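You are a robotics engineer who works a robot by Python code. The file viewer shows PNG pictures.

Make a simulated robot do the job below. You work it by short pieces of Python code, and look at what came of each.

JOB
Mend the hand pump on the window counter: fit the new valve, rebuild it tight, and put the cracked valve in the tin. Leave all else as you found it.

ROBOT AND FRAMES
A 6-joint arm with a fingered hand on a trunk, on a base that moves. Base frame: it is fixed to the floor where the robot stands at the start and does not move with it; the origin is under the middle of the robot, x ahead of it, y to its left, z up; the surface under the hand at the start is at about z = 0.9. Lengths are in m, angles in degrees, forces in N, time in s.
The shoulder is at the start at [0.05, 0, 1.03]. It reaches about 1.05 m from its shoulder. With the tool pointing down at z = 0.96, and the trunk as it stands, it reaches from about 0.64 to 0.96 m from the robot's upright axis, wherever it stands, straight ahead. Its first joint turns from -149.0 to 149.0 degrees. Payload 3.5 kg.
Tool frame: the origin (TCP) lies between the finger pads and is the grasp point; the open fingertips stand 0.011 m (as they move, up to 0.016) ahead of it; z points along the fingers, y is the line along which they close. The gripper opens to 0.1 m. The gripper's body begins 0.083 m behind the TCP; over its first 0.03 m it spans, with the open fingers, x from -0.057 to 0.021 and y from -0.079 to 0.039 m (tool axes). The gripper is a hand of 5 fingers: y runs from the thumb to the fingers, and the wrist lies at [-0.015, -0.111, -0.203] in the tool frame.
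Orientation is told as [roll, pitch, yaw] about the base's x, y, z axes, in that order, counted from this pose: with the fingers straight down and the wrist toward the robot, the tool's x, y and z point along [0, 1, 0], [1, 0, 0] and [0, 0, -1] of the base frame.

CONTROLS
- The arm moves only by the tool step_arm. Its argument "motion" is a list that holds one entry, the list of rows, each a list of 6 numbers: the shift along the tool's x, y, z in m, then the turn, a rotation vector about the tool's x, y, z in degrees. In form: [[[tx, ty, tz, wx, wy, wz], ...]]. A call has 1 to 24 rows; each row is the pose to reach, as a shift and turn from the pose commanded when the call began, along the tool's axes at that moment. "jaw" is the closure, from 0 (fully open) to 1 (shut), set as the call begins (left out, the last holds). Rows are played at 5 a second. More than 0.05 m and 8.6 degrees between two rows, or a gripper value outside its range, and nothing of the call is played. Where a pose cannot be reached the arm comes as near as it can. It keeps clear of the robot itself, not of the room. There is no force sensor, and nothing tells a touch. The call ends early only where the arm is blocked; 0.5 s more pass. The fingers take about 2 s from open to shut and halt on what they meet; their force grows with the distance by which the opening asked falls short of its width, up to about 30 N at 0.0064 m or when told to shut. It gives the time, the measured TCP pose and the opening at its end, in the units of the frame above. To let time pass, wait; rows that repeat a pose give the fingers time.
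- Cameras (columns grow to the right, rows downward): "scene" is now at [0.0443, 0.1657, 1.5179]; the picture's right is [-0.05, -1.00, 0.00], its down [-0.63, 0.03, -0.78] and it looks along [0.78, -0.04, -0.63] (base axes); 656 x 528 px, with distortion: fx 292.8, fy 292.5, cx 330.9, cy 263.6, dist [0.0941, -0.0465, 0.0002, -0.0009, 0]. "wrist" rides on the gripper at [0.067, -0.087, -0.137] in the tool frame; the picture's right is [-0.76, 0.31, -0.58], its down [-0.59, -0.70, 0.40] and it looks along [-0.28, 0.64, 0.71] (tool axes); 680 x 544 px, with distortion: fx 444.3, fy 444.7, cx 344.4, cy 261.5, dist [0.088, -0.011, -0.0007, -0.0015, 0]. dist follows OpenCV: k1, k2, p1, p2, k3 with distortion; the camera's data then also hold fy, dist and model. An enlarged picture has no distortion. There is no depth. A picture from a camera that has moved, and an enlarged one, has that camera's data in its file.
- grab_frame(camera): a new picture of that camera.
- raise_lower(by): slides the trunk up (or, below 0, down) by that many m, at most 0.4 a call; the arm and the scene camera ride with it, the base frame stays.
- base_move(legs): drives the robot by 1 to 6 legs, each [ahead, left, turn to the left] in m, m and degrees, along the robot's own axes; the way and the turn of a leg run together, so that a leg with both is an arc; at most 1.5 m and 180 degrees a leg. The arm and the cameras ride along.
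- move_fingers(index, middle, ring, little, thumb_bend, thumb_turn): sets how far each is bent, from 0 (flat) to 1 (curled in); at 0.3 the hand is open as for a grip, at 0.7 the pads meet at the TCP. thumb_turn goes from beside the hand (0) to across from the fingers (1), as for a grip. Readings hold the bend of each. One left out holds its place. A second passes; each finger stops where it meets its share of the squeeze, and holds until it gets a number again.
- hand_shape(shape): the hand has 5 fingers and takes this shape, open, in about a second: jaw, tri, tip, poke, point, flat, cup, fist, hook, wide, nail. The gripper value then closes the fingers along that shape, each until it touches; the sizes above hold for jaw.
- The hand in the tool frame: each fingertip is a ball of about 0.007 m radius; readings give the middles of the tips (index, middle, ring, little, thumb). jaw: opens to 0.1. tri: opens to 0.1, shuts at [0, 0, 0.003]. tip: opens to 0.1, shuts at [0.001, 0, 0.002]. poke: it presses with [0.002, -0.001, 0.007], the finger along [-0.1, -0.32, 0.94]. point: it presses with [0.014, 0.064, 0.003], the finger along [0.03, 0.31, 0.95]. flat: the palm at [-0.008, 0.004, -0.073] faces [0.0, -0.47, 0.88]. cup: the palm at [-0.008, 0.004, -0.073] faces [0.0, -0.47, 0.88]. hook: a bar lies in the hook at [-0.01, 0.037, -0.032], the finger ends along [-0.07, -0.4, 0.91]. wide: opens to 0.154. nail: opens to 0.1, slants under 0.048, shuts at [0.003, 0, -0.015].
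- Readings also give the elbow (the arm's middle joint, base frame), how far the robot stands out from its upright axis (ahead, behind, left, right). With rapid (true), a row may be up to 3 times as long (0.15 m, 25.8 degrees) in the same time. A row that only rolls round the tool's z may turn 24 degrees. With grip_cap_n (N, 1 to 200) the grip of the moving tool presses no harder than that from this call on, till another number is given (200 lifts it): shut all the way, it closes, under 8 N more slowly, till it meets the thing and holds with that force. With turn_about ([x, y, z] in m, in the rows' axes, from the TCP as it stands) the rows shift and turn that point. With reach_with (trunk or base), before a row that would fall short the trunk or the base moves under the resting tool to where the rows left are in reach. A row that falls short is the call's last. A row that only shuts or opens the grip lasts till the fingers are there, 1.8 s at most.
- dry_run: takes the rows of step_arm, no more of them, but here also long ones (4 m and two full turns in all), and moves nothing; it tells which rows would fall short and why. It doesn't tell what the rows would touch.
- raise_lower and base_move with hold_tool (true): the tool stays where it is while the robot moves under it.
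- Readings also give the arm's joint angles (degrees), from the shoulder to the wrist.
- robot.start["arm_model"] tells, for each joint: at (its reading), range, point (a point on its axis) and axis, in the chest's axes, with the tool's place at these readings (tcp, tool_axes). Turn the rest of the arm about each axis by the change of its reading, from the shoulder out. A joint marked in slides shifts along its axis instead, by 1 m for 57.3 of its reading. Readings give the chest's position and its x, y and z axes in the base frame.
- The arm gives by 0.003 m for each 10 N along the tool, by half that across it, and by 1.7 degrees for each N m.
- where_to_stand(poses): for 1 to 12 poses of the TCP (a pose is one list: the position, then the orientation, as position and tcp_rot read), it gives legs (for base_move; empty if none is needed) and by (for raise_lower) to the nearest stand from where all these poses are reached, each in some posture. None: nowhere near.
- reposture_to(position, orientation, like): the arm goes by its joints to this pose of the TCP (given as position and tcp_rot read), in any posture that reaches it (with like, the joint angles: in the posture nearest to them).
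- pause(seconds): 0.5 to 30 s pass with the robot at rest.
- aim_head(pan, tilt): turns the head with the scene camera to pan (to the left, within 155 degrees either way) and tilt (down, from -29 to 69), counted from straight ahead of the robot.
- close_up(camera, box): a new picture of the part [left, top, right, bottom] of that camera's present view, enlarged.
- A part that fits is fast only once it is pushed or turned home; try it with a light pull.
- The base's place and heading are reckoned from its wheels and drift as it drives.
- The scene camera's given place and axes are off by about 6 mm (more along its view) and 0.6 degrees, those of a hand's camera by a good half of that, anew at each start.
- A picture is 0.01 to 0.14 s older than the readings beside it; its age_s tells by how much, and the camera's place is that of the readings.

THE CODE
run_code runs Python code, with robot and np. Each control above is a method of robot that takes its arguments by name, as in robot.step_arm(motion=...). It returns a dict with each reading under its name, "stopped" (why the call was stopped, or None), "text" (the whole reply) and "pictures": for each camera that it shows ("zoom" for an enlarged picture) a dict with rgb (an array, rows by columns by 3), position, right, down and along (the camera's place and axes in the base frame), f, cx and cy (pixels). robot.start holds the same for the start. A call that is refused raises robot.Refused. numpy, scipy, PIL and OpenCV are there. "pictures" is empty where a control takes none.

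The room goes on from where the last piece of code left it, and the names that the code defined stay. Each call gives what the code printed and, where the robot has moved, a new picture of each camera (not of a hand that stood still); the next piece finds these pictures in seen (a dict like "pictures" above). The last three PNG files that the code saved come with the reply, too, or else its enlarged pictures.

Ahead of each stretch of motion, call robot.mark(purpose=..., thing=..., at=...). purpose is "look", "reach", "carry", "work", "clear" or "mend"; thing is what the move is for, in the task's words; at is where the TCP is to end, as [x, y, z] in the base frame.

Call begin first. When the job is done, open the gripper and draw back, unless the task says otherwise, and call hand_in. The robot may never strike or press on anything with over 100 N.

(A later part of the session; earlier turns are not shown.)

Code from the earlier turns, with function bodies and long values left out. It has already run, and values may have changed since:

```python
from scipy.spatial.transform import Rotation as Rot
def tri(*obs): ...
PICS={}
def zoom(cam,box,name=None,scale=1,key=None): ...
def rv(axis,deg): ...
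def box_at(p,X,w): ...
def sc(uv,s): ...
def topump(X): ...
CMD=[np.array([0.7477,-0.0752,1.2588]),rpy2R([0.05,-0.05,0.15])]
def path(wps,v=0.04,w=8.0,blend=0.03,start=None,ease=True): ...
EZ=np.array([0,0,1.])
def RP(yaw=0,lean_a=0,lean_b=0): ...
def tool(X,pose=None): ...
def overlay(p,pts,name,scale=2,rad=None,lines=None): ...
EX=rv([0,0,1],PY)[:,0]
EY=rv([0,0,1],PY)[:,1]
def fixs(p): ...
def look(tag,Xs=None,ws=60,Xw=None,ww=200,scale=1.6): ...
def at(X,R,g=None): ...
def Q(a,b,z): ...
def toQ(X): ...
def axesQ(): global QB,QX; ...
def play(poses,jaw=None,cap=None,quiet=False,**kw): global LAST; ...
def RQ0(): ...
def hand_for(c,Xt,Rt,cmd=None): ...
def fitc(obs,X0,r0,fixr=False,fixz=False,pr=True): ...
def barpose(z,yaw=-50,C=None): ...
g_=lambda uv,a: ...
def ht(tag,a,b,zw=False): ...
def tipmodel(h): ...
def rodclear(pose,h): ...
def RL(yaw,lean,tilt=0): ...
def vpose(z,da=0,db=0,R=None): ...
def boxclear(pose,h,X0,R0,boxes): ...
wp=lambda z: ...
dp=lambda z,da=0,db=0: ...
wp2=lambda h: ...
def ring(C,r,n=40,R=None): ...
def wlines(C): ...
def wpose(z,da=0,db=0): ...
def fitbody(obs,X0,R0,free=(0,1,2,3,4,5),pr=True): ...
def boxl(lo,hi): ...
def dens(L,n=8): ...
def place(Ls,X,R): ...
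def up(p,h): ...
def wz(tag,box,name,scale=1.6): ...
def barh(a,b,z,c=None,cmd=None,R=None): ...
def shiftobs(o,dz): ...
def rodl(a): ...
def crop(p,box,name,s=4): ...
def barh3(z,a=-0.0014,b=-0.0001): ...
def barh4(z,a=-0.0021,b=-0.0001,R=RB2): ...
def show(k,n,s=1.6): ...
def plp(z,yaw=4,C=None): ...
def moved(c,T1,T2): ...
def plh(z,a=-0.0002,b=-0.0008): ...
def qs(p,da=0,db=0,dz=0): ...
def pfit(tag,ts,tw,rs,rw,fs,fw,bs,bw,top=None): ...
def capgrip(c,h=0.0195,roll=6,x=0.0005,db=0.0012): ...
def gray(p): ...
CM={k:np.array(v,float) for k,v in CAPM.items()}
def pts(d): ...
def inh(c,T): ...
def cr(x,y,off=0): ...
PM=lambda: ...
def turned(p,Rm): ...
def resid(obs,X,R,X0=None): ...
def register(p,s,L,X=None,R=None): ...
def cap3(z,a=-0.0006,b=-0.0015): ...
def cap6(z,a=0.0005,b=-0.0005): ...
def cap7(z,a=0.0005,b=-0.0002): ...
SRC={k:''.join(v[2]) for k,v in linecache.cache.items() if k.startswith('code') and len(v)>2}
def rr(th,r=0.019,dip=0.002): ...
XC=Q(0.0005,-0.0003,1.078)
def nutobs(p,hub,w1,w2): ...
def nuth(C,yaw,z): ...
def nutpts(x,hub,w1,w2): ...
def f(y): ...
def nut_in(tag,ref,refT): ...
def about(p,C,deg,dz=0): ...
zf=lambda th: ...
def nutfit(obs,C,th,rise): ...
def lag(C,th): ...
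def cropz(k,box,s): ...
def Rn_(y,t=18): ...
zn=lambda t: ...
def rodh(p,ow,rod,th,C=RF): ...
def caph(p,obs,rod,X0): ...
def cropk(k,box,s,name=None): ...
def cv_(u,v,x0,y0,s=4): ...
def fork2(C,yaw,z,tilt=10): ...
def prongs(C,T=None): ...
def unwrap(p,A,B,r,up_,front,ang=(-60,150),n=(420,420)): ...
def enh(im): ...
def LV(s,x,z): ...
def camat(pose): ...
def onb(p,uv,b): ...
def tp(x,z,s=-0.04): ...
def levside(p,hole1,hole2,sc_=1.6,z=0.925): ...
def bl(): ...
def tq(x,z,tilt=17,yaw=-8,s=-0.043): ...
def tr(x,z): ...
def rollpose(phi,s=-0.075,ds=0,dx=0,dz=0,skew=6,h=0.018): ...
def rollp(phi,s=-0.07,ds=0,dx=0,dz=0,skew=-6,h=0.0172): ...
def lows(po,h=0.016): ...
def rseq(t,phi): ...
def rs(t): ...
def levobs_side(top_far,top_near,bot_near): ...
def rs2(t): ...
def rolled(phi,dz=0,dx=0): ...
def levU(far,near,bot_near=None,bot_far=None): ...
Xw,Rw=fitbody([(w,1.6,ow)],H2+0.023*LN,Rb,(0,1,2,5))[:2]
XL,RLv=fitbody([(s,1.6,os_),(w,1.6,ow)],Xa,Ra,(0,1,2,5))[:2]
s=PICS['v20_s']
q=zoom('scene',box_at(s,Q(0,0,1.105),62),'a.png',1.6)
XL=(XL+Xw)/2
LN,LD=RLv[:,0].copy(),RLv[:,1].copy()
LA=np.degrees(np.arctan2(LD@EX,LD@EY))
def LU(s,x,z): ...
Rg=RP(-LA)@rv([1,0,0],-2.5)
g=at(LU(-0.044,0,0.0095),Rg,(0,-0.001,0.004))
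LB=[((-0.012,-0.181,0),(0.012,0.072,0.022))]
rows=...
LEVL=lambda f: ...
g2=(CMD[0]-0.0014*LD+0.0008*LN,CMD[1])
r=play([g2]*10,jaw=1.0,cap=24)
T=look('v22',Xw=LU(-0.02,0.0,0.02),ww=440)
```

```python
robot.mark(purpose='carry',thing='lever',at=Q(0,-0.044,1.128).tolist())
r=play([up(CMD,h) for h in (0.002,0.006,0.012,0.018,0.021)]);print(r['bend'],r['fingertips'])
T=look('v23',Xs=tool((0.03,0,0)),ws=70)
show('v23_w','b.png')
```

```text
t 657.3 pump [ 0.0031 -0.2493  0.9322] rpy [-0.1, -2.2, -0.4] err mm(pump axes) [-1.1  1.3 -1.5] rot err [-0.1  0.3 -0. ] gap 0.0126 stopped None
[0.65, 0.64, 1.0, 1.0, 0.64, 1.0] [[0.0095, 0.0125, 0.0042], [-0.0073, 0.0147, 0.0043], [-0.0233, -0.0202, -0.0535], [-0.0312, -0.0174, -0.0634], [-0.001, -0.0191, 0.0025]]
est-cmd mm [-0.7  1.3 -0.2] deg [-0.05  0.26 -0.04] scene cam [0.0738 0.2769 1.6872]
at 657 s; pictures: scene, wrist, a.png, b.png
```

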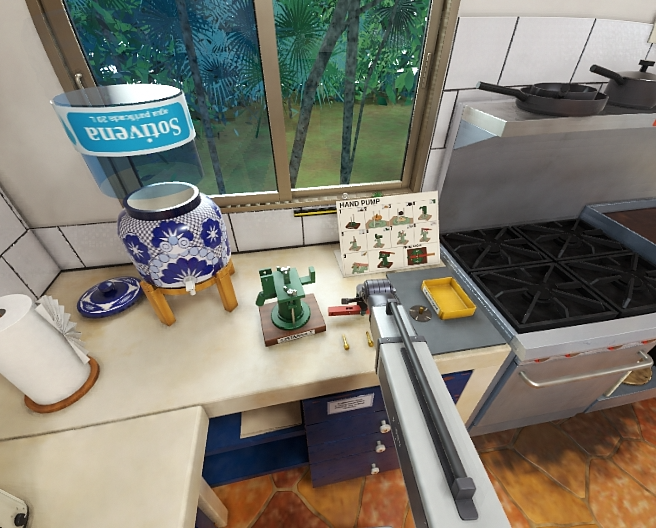

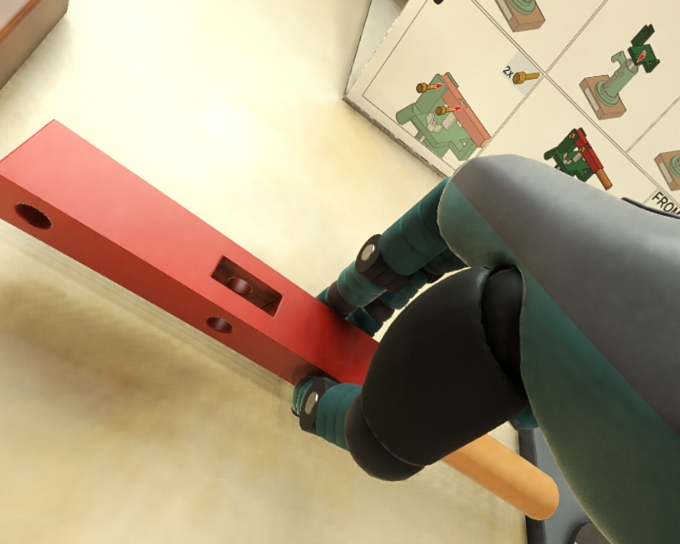

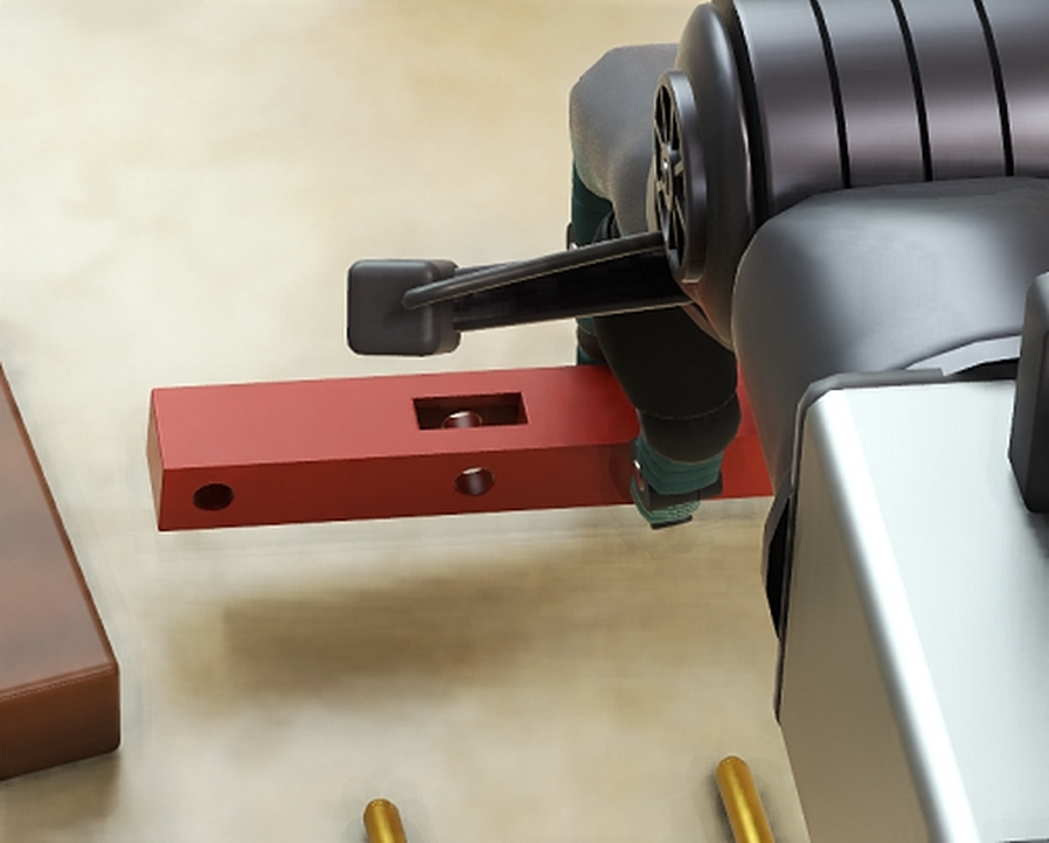

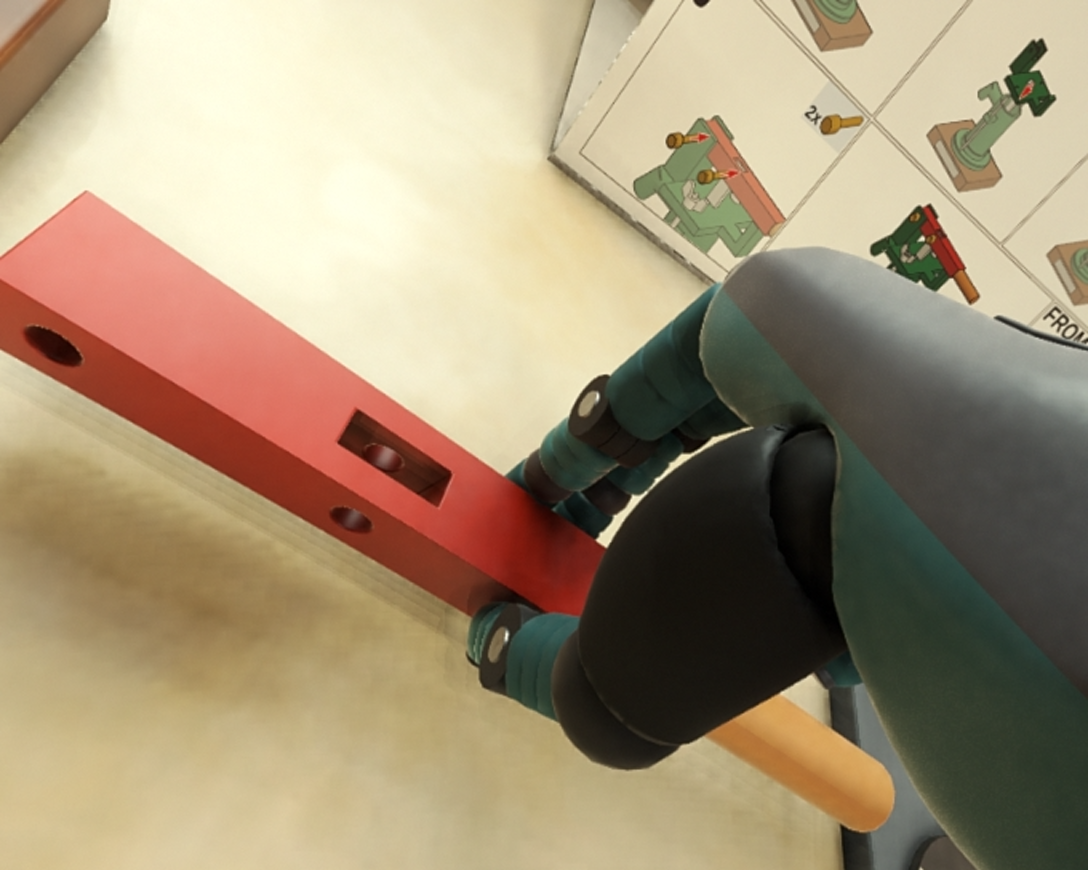

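```python
s=PICS['v23_sz'];w=PICS['v23_w']
os_=[('p',(0.012,0.072,0.022),(152,389)),('p',(-0.012,0.072,0.022),(163,468)),('p',(-0.012,0.072,0),(159,531)),('p',(-0.012,0.06,0.011),(213,496)),('p',(-0.012,0,0.011),(475,481))]+levU([(600,365)],[(630,441)],[(770,495)])
ow=[('p',(0.012,0.072,0.022),(87,191)),('p',(-0.012,0.06,0.011),(53,345)),('p',(-0.012,0,0.011),(351,519)),('p',(0.00475,0.0125,0.022),(357,409)),('p',(-0.00475,0.0125,0.022),(336,444)),('p',(0.00475,-0.0125,0.022),(453,473)),('p',(-0.00475,-0.0125,0.022),(439,507))]+levU([(600,544)],[(0,277),(540,608)],[(0,347),(468,615)])
cL=fitbody([(s,1.6,os_),(w,1.6,ow)],XL+0.02*EZ,RLv)[:2]
cw=fitbody([(w,1.6,ow)],XL+0.02*EZ,RLv)[:2]
def ang3(R): return 'roll %.1f pitch(pivot end up) %.1f Qyaw %.1f'%(np.degrees(np.arcsin(-R[2,0])),np.degrees(np.arcsin(R[2,1])),-np.degrees(np.arctan2(R[:,1]@QX,R[:,1]@QB)))
print(ang3(cL[1]),ang3(cw[1]))
T=w['T']
for t in w['tips'][:2]+w['tips'][4:]: print((cw[1].T@(T[0]+T[1]@np.array(t)-cw[0])).round(4))
T=look('v24')
show('v24_w','b.png')
print(PICS['v24_w']['raw'].keys())
```

```text
Q [-0.0436 -0.1933  0.9213] P [ 0.0058 -0.2052  0.9213] rot about a,b,z (Q) [  2.46  -2.12 -11.63] res mm max/rms 0.84 0.33
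Q [-0.0433 -0.1934  0.9211] P [ 0.0061 -0.2053  0.9211] rot about a,b,z (Q) [  2.73  -2.53 -11.39] res mm max/rms 0.68 0.33
roll -1.9 pitch(pivot end up) 2.7 Qyaw -11.6 roll -2.2 pitch(pivot end up) 3.0 Qyaw -11.3
[ 0.0137 -0.035   0.01  ]
[ 0.0148 -0.0519  0.0109]
[-0.0185 -0.0433  0.0122]
est-cmd mm [-0.7  1.3 -0.2] deg [-0.05  0.26 -0.04] scene cam [0.0738 0.2769 1.6872]
dict_keys(['position', 'right', 'down', 'along', 'f', 'cx', 'cy', 'fy', 'dist', 'model', 'age_s', 'rgb'])
at 657 s; pictures: b.png
```

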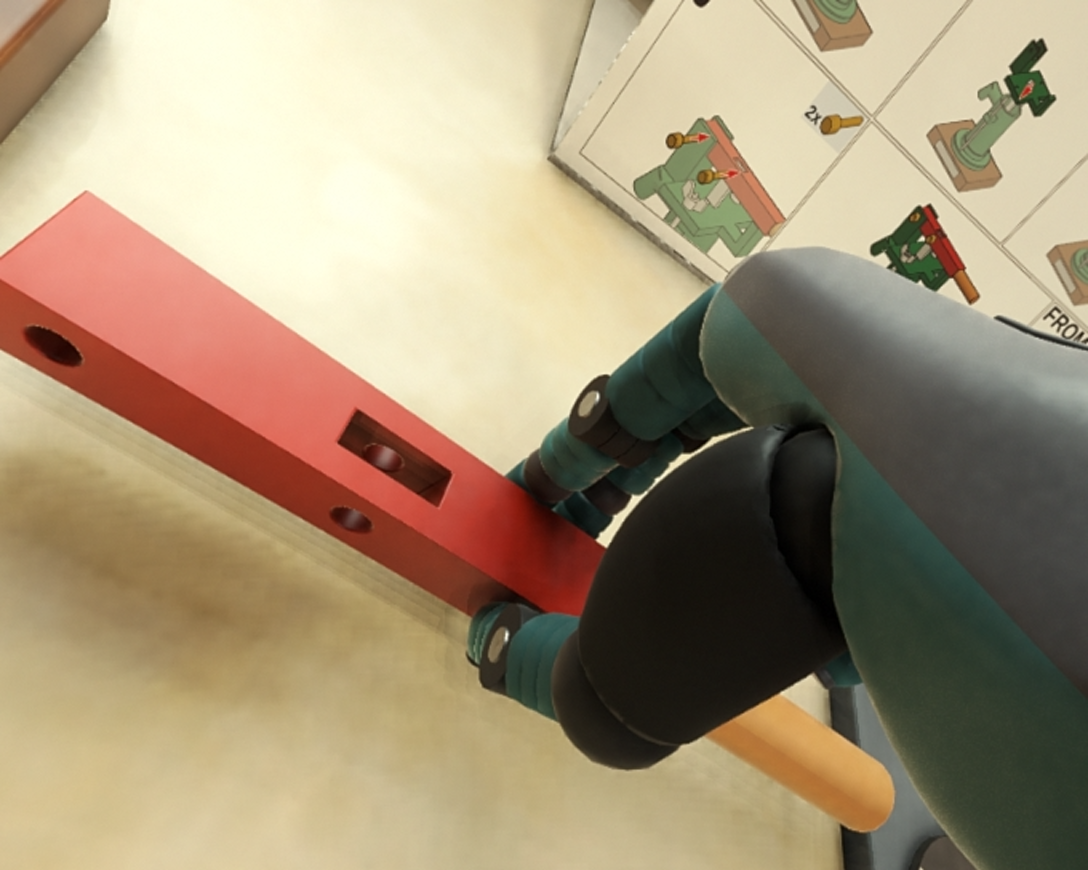

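```python
cL=((cL[0]+cw[0])/2,cw[1]@Rot.from_rotvec(0.5*Rot.from_matrix(cw[1].T@cL[1]).as_rotvec()).as_matrix())
TL=PICS['v24_w']['T']
RH=RQ0()
print(RH,QX,QB)
tgt=hand_for(cL,Q(0.0005,-0.0003,1.146),RH)
mid=hand_for(cL,Q(-0.02,-0.178,1.165),rv(EZ,-4)@RH)
rows=path([up(CMD,0.05),mid,up(tgt,0.02),tgt],v=0.022,w=3,blend=[0.02,0.04,0.015]);print(len(rows))
for p_ in rows:
    c=moved(cL,tuple(CMD),p_);e=toQ(c[0]+c[1]@np.array([0,0.072,0]))
    print(e.round(3),end=' ')
r=play(rows);print(r['bend'],r['fingertips'])
T=look('v25',Xs=Q(0,0.02,1.13),ws=62,Xw=Q(0,0.025,1.135),ww=400)
```

```text
[[ 0.9666 -0.2563  0.    ]
 [ 0.2563  0.9666  0.    ]
 [ 0.      0.      1.    ]] [0.9666 0.2563 0.    ] [-0.2563  0.9666  0.    ]
21
[-0.029 -0.123  0.937] [-0.029 -0.123  0.959] [-0.029 -0.122  0.98 ] [-0.027 -0.12   1.001] [-0.026 -0.118  1.022] [-0.024 -0.117  1.043] [-0.022 -0.115  1.064] [-0.021 -0.113  1.085] [-0.019 -0.111  1.106] [-0.018 -0.109  1.127] [-0.016 -0.103  1.148] [-0.014 -0.088  1.161] [-0.012 -0.066  1.165] [-0.01  -0.045  1.165] [-0.008 -0.023  1.165] [-0.006 -0.001  1.166] [-0.004  0.021  1.166] [-0.002  0.042  1.166] [-0.     0.064  1.165] [0.001 0.072 1.154] [0.001 0.072 1.146] t 662.5 pump [ 0.0293 -0.0509  1.1607] rpy [-3.1, -0.7, 10.9] err mm(pump axes) [-1.3  1.1  0. ] rot err [-0.1 -0.1 -0.3] gap 0.0118 stopped None
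[0.64, 0.64, 1.0, 1.0, 0.62, 1.0] [[0.0103, 0.0129, 0.0044], [-0.0091, 0.0147, 0.004], [-0.0233, -0.0202, -0.0535], [-0.0312, -0.0174, -0.0634], [-0.001, -0.0191, 0.0025]]
est-cmd mm [-1.3  0.1  0.4] deg [-0.11 -0.07 -0.26] scene cam [0.0739 0.2778 1.6871]
at 663 s; pictures: scene, wrist, a.png, b.png
```

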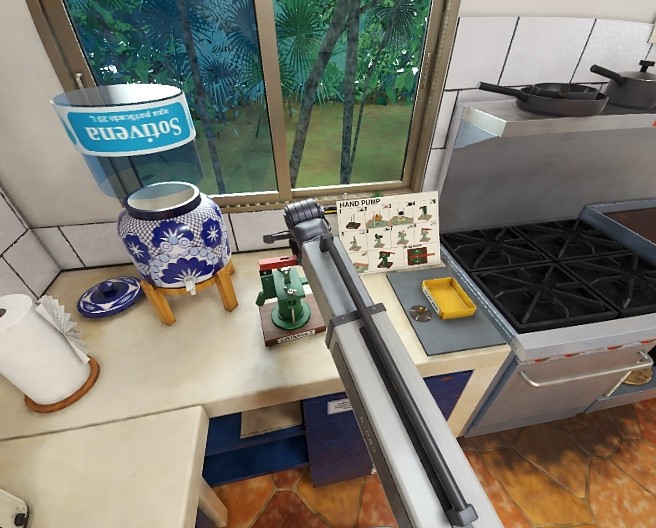

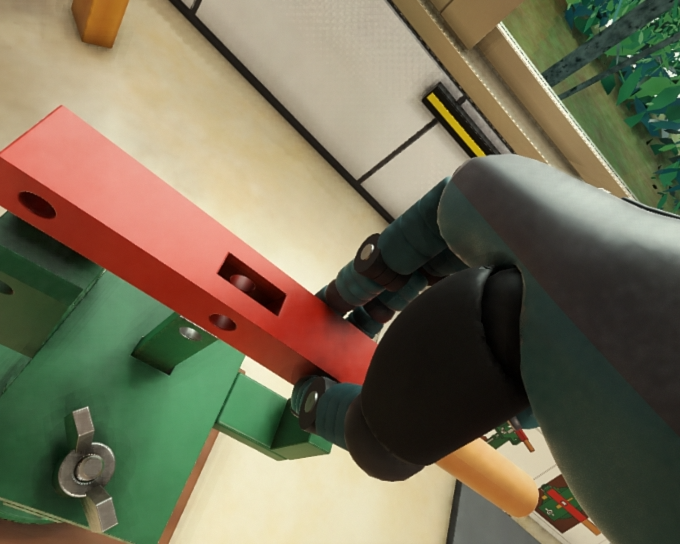

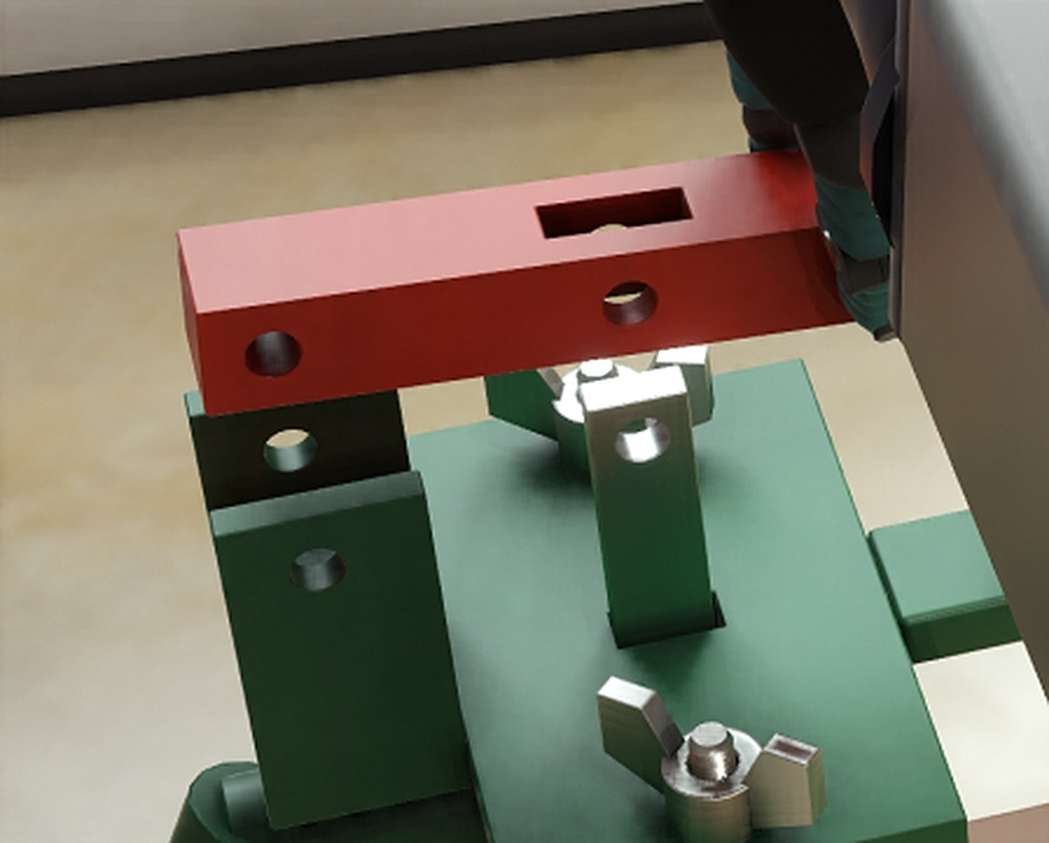

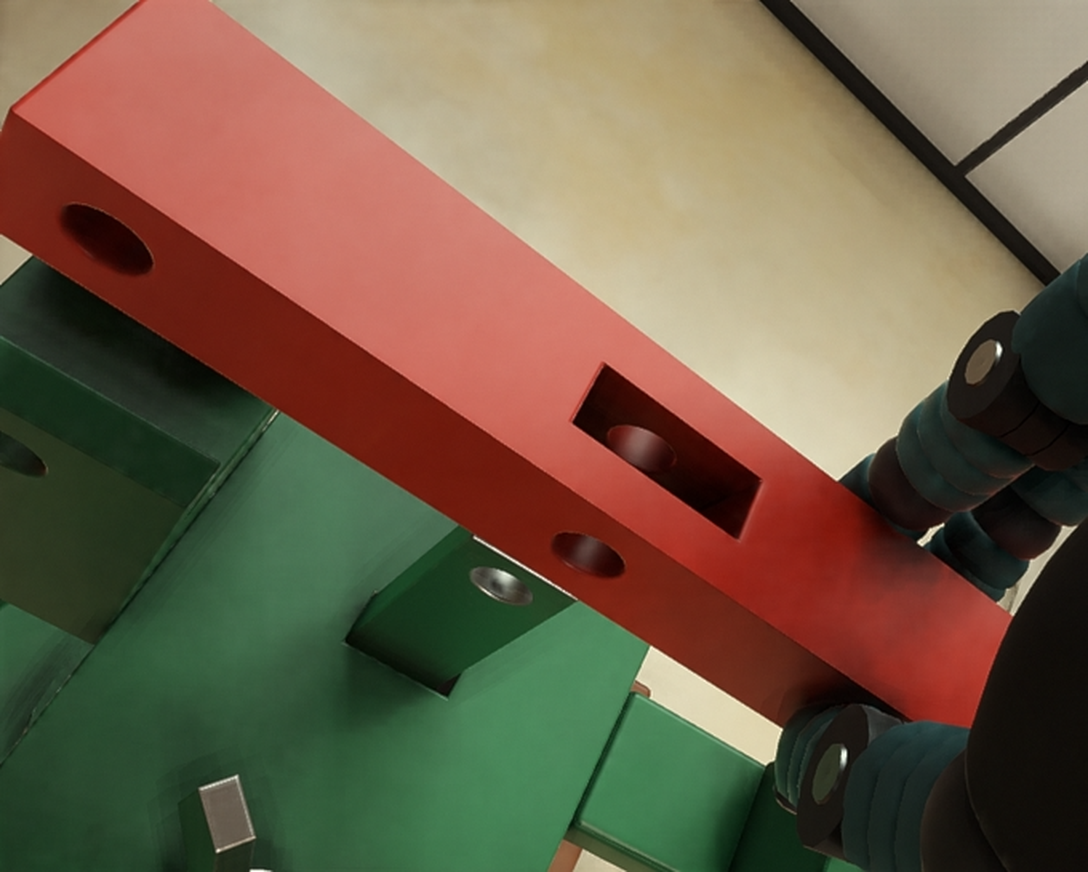

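```python
s=PICS['v25_sz'];w=PICS['v25_wz']
def slotp(fl,nl,fr,nr): return [('p',(0.00475,0.0125,0.022),fl),('p',(-0.00475,0.0125,0.022),nl),('p',(0.00475,-0.0125,0.022),fr),('p',(-0.00475,-0.0125,0.022),nr)]
os_=[('p',(0.012,0.072,0.022),(177,231)),('p',(-0.012,0.072,0.022),(198,313)),('p',(-0.012,0.072,0),(205,415)),('p',(-0.012,0.06,0.011),(273,353)),('p',(-0.012,0,0.011),(630,303))]+levU([(780,151)],[(815,227)],[(850,322)])+slotp((535,207),(545,239),(684,187),(692,218))
ow=[('p',(-0.012,0.072,0.022),(13,110)),('p',(-0.012,0.06,0.011),(107,239)),('p',(-0.012,0,0.011),(588,555))]+slotp((604,362),(570,420),(762,480),(740,539))+levU([(212,0),(1005,610)],[(890,708)],[(0,236),(780,725)])
cL=fitbody([(s,1.6,os_),(w,1.6,ow)],Q(0,0,1.146),RH)[:2];print(ang3(cL[1]))
cw=fitbody([(w,1.6,ow)],Q(0,0,1.146),RH)[:2];print(ang3(cw[1]))
cs=[('p',CM['kOF'],(185,393)),('p',CM['kON'],(215,537)),('p',CM['kIN'],(424,497)),('p',CM['FR'],(801,359)),('p',CM['NR'],(966,817)),('p',CM['sNL'],(618,648)),('p',CM['sNR'],(725,626)),('p',CM['sFR'],(716,592))]
cwp=[('p',CM['kIN'],(184,508)),('l',CM['kIN'],CM['kON'],[(0,403)]),('p',CM['sNL'],(345,643)),('p',CM['sNR'],(448,698)),('p',CM['sFL'],(375,593)),('p',(-0.0191,0.0403,0),(97,642))]
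cC=fitbody([(s,1.6,cs),(w,1.6,cwp)],XC,RH,(0,1,2,5))[:2]
def inC(X,c=None):
    c=c or cC;return (c[1].T@(X-c[0])).round(4)
for n,a,b in [('inner corner',(418,471),(219,463)),('outer corner',(424,497),(184,508)),('plunger hole',(641,439),(501,585)),('plTL',(587,412),(473,539)),('lever piv hole',(273,353),(107,239)),('lever link hole',(630,303),(588,555))]:
    X=tri([(s,sc(a,1.6)),(w,sc(b,1.6))]) if False else None
```

```text
Q [-0.0006 -0.0002  1.15  ] P [ 0.0217 -0.008   1.15  ] rot about a,b,z (Q) [4.29 0.9  0.06] res mm max/rms 0.88 0.33
roll 0.9 pitch(pivot end up) 4.3 Qyaw 0.0
Q [-0.0001 -0.0003  1.1491] P [ 0.0222 -0.0081  1.1491] rot about a,b,z (Q) [ 4.18  0.6  -0.02] res mm max/rms 0.44 0.24
roll 0.6 pitch(pivot end up) 4.2 Qyaw -0.0
Q [-0.003  -0.0017  1.0802] P [ 0.0195 -0.0099  1.0802] rot about a,b,z (Q) [ 0.    0.   -0.07] res mm max/rms 2.61 0.7
at 663 s; pictures: none, as the robot has not moved
```

```python
def t2(a,b,s=None,w=None):
    X,e=tri((s,*sc(a,1.6)),(w,*sc(b,1.6)));return toQ(X).round(4),e[0]
for n,a,b in [('inner corner',(418,471),(219,463)),('outer corner',(424,497),(184,508)),('plunger hole',(641,439),(501,585)),('plTL',(587,412),(473,539)),('sNL',(618,648),(345,643)),('sNR',(725,626),(448,698)),('lever piv hole',(273,353),(107,239)),('lever link hole',(630,303),(588,555)),('lev corner',(198,313),(13,110))]:
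    print(n,t2(a,b,s,w))
c1=fitbody([(s,1.6,cs)],XC,RH,(0,1,5))[:2]
c2=fitbody([(w,1.6,cwp[:5])],XC,RH,(0,1,5))[:2]
c3=fitbody([(s,1.6,cs),(w,1.6,cwp[:5])],XC,RH,(0,1,2,5))[:2]
q=wz('v25',[0,170,200,330],'b.png')
def capl(c):
    X,R=c;f=lambda *p:X+R@np.array(p)
    L=[np.array([f(x1,0.0403,0.0577),f(x1,0.0756,0.0577),f(x2,0.0756,0.0577),f(x2,0.0403,0.0577),f(x1,0.0403,0.0577)]) for x1,x2 in ((-0.0191,-0.0134),(0.0134,0.0191))]
    L+=[ring(f(x,0.06,0.0465),0.0045,40,R@rv([0,1,0],90)) for x in (-0.0191,0.0134)]
    return L
overlay(q,[],'c.png',1.6,lines=capl(c3));overlay(s,[],'a.png',1.6,lines=capl(c3))
```

```text
inner corner (array([-0.0146,  0.0387,  1.1365]), 0.0002)
outer corner (array([-0.0214,  0.0387,  1.1362]), 0.0003)
plunger hole (array([-0.0053, -0.0008,  1.1256]), 0.0001)
plTL (array([-0.0055,  0.0077,  1.1344]), 0.0004)
sNL (array([-0.0072,  0.0081,  1.0799]), 0.0004)
sNR (array([-0.0072, -0.0115,  1.0796]), 0.0003)
lever piv hole (array([-0.0126,  0.0588,  1.1663]), 0.0002)
lever link hole (array([-0.0128, -0.0008,  1.162 ]), 0.0)
lev corner (array([-0.0123,  0.0695,  1.1774]), 0.0002)
Q [-0.0007 -0.0017  1.078 ] P [ 0.0218 -0.0095  1.078 ] rot about a,b,z (Q) [ 0.    0.   -0.36] res mm max/rms 0.82 0.35
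Q [-0.0018 -0.0022  1.078 ] P [ 0.0208 -0.0102  1.078 ] rot about a,b,z (Q) [ 0.    0.   -0.05] res mm max/rms 0.89 0.42
Q [-0.0024 -0.0017  1.0796] P [ 0.0201 -0.0098  1.0796] rot about a,b,z (Q) [ 0.    0.   -0.17] res mm max/rms 1.17 0.44
at 663 s; pictures: b.png, c.png, a.png
```

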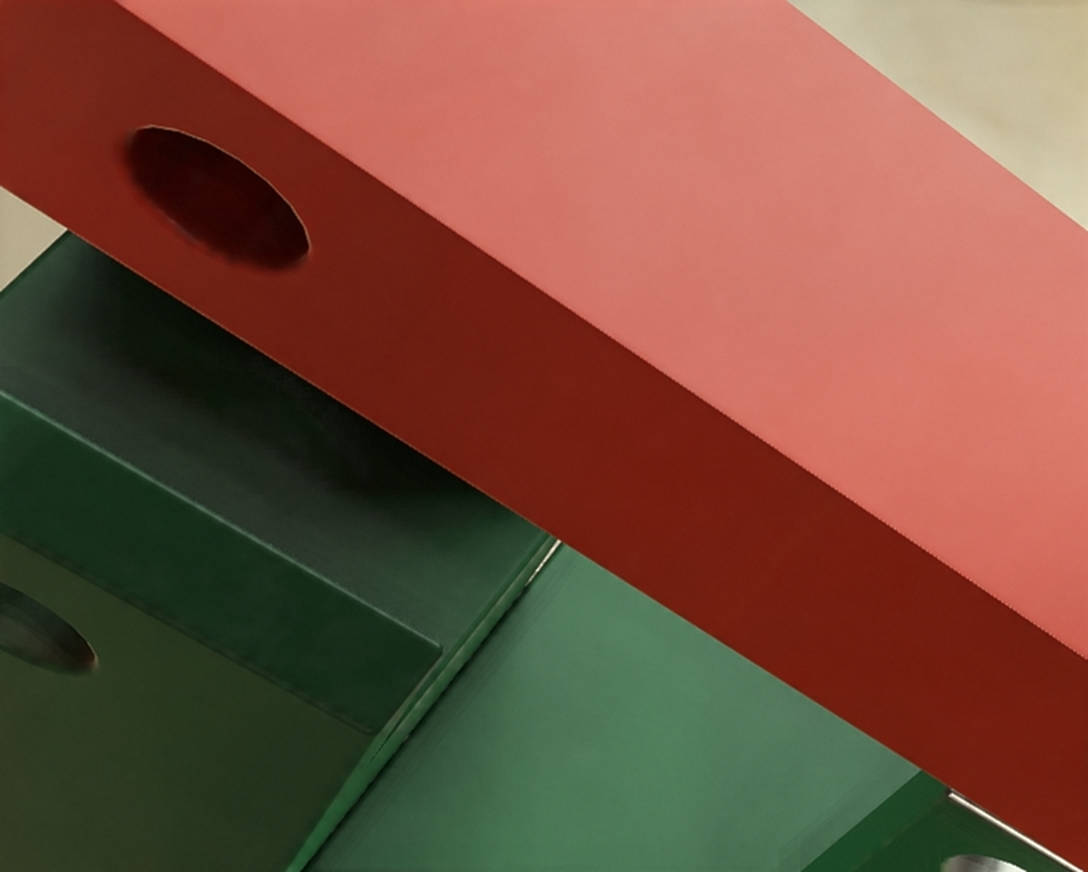

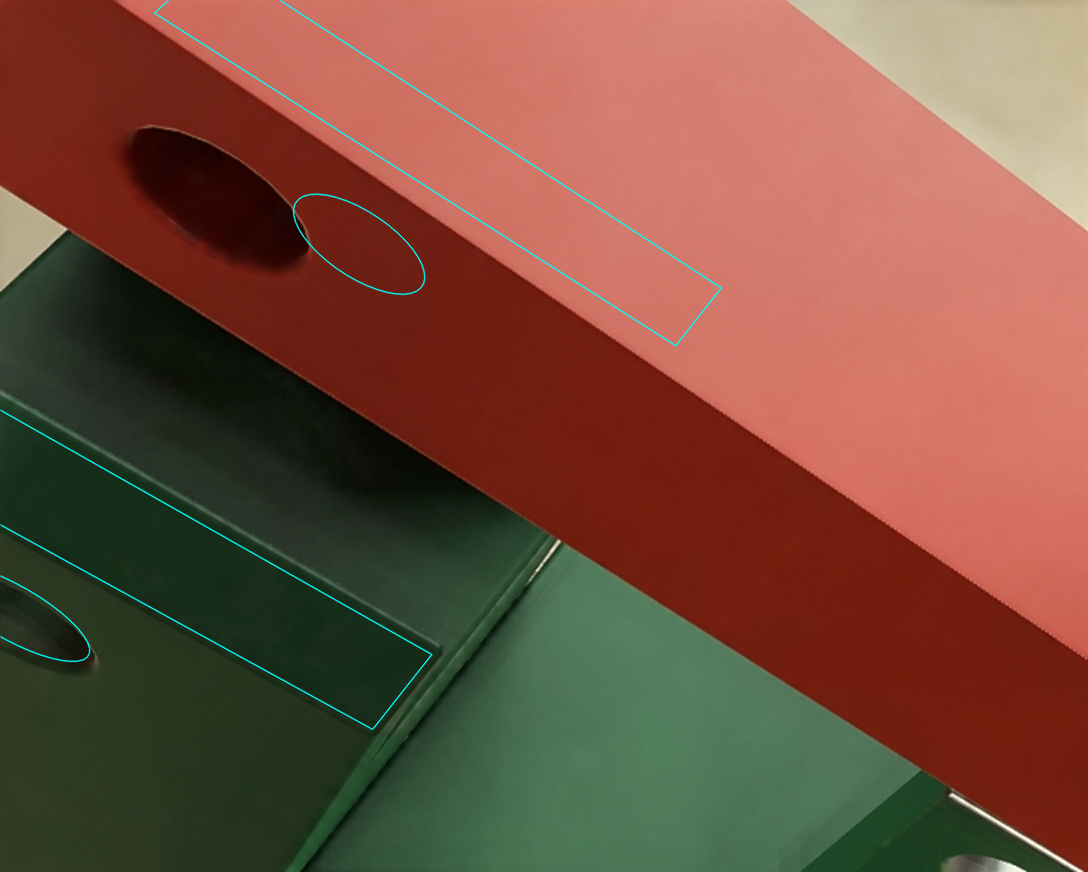

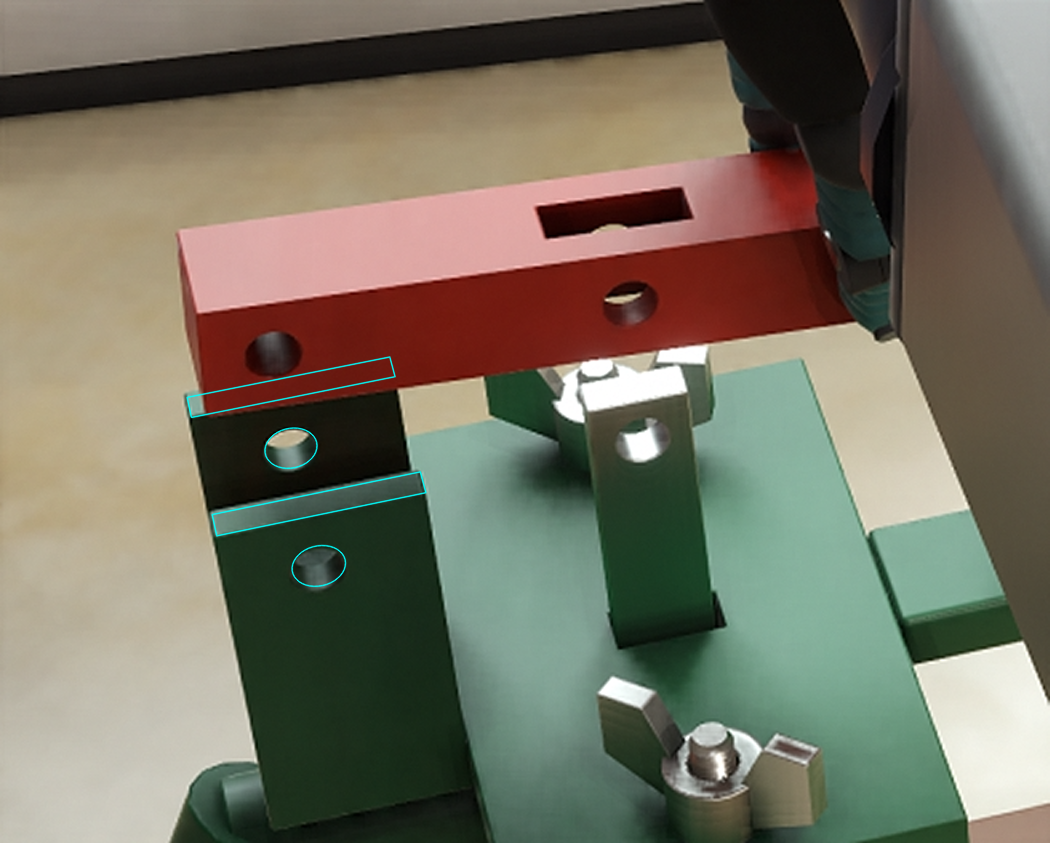

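```python
cL=(cL[0],cL[1])
RT=rv(QX,-1.5)@rv(EZ,-0.15)@RH
tgt=hand_for(cL,Q(-0.0019,-0.0016,1.1412),RT)
robot.mark(purpose='carry',thing='lever',at=(tgt[0]-0.027*EZ).tolist())
r=play(path([tgt],v=0.003,w=1.6));print(r['bend'],r['fingertips'])
T=look('v26',Xs=Q(0,0.02,1.13),ws=62,Xw=Q(0,0.025,1.135),ww=400)
```

```text
t 663.9 pump [ 0.0295 -0.0513  1.1565] rpy [-8.5, -2.0, 11.0] err mm(pump axes) [0.7 1.1 0.1] rot err [ 0.2 -0.1 -0.1] gap 0.0116 stopped None
[0.64, 0.64, 1.0, 1.0, 0.62, 1.0] [[0.0103, 0.0129, 0.0044], [-0.0091, 0.0147, 0.004], [-0.0233, -0.0202, -0.0535], [-0.0312, -0.0174, -0.0634], [0.0005, -0.0191, 0.003]]
est-cmd mm [0.6 0.2 0.7] deg [ 0.12 -0.07 -0.12] scene cam [0.0738 0.2779 1.6871]
at 664 s; pictures: scene, wrist, a.png, b.png
```

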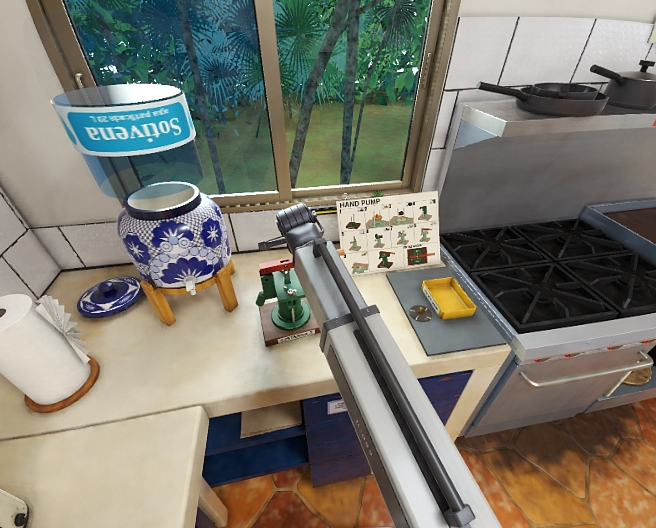

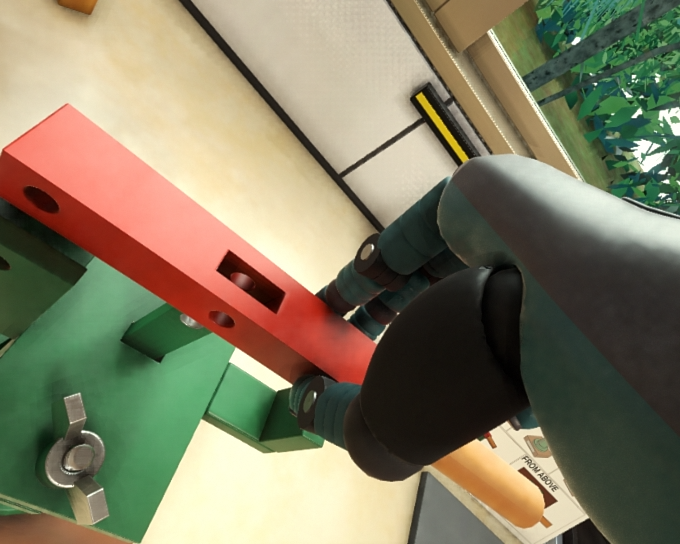

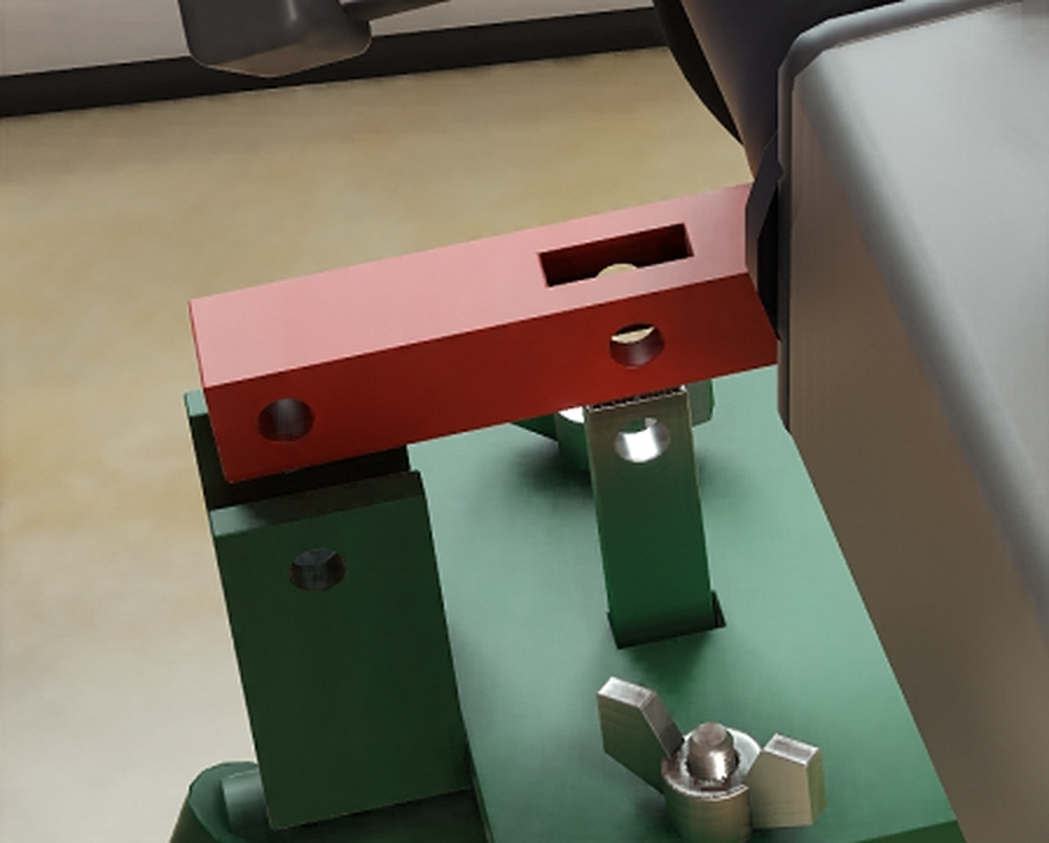

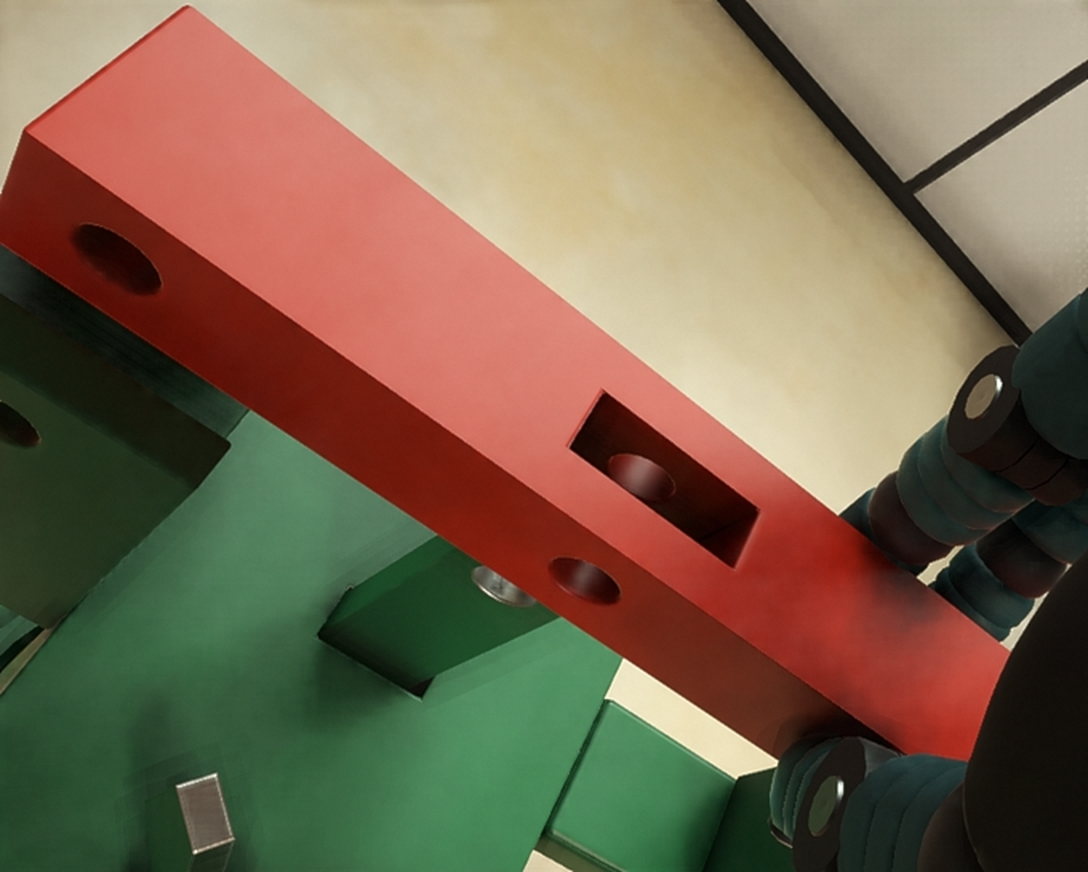

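```python
s=PICS['v26_sz'];w=PICS['v26_wz']
os_=[('p',(0.012,0.072,0.022),(189,301)),('p',(-0.012,0.072,0.022),(206,388)),('p',(-0.012,0.072,0),(228,483)),('p',(-0.012,0.06,0.011),(286,419)),('p',(-0.012,0,0.011),(637,345))]+levU([(750,183)],[(745,273)],[(775,364)])+slotp((539,254),(548,287),(685,223),(693,255))
ow=[('p',(-0.012,0.072,0.022),(24,130)),('p',(0.012,0.072,0.022),(189,5)),('p',(-0.012,0.06,0.011),(116,259)),('p',(-0.012,0,0.011),(585,581))]+slotp((603,389),(568,447),(760,509),(737,569))+levU([(1005,645)],[(890,741)],[(0,243),(775,757)])
cL=fitbody([(s,1.6,os_),(w,1.6,ow)],Q(0,0,1.146),RH)[:2];print(ang3(cL[1]))
for n,a,b in [('inner corner',(418,471),(231,443)),('outer corner',(424,497),(196,488)),('plunger hole',(641,439),(503,586)),('sNL',(618,648),(317,635)),('sNR',(725,626),(421,699)),('lever piv hole',(286,419),(116,259)),('lever link hole',(637,345),(585,581)),('lev corner',(206,388),(24,130))]:
    print(n,t2(a,b,s,w))
for x in [(-0.012,0.072,0),(-0.012,0.04,0),(-0.012,0,0),(0,0,0)]: print(toQ(cL[0]+cL[1]@np.array(x)))
T=w['T']
for t in w['tips'][:2]+w['tips'][4:]: print((cL[1].T@(T[0]+T[1]@np.array(t)-cL[0])).round(4))
```

```text
Q [ 0.0019 -0.0021  1.1398] P [ 0.0244 -0.0095  1.1398] rot about a,b,z (Q) [-2.21 -0.82 -1.6 ] res mm max/rms 0.65 0.23
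roll -0.8 pitch(pivot end up) -2.2 Qyaw -1.6
inner corner (array([-0.0119,  0.0387,  1.1343]), 0.0001)
outer corner (array([-0.0185,  0.0387,  1.1338]), 0.0001)
plunger hole (array([-0.0029, -0.0009,  1.1235]), 0.0001)
sNL (array([-0.0041,  0.008 ,  1.0771]), 0.0)
sNR (array([-0.0047, -0.0117,  1.0773]), 0.0001)
lever piv hole (array([-0.0087,  0.0589,  1.1488]), 0.0002)
lever link hole (array([-0.01  , -0.0015,  1.1505]), 0.0)
lev corner (array([-0.0085,  0.0709,  1.1588]), 0.0002)
[-0.0081  0.0702  1.1368]
[-0.009   0.0382  1.1381]
[-0.0101 -0.0017  1.1396]
[ 0.0019 -0.0021  1.1398]
[ 0.0139 -0.0343  0.0104]
[ 0.0149 -0.0536  0.013 ]
[-0.0185 -0.0426  0.0123]
at 664 s; pictures: none, as the robot has not moved
```

```python
RT=rv(EZ,0.8)@rv(QB,0.5)@cL[1]
tgt=hand_for(cL,cL[0]-0.0017*QX+0.0002*QB-0.0005*EZ,RT)
r=play(path([tgt],v=0.001,w=0.5,ease=False));print(r['bend'],r['fingertips'])
T=look('v27',Xs=Q(0,0.02,1.13),ws=62,Xw=Q(0,0.025,1.135),ww=400)
```

```text
t 664.8 pump [ 0.026  -0.0516  1.1567] rpy [-9.0, -1.5, 12.1] err mm(pump axes) [-1.9  0.8  0.8] rot err [-0.3 -0.2  0.1] gap 0.0116 stopped None
[0.64, 0.64, 1.0, 1.0, 0.62, 1.0] [[0.0103, 0.0129, 0.0044], [-0.0091, 0.0147, 0.004], [-0.0233, -0.0202, -0.0535], [-0.0312, -0.0174, -0.0634], [0.0005, -0.0191, 0.003]]
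est-cmd mm [-1.2 -0.1  0.3] deg [-0.3  -0.09  0.18] scene cam [0.0739 0.2779 1.6871]
at 665 s; pictures: scene, wrist, a.png, b.png
```

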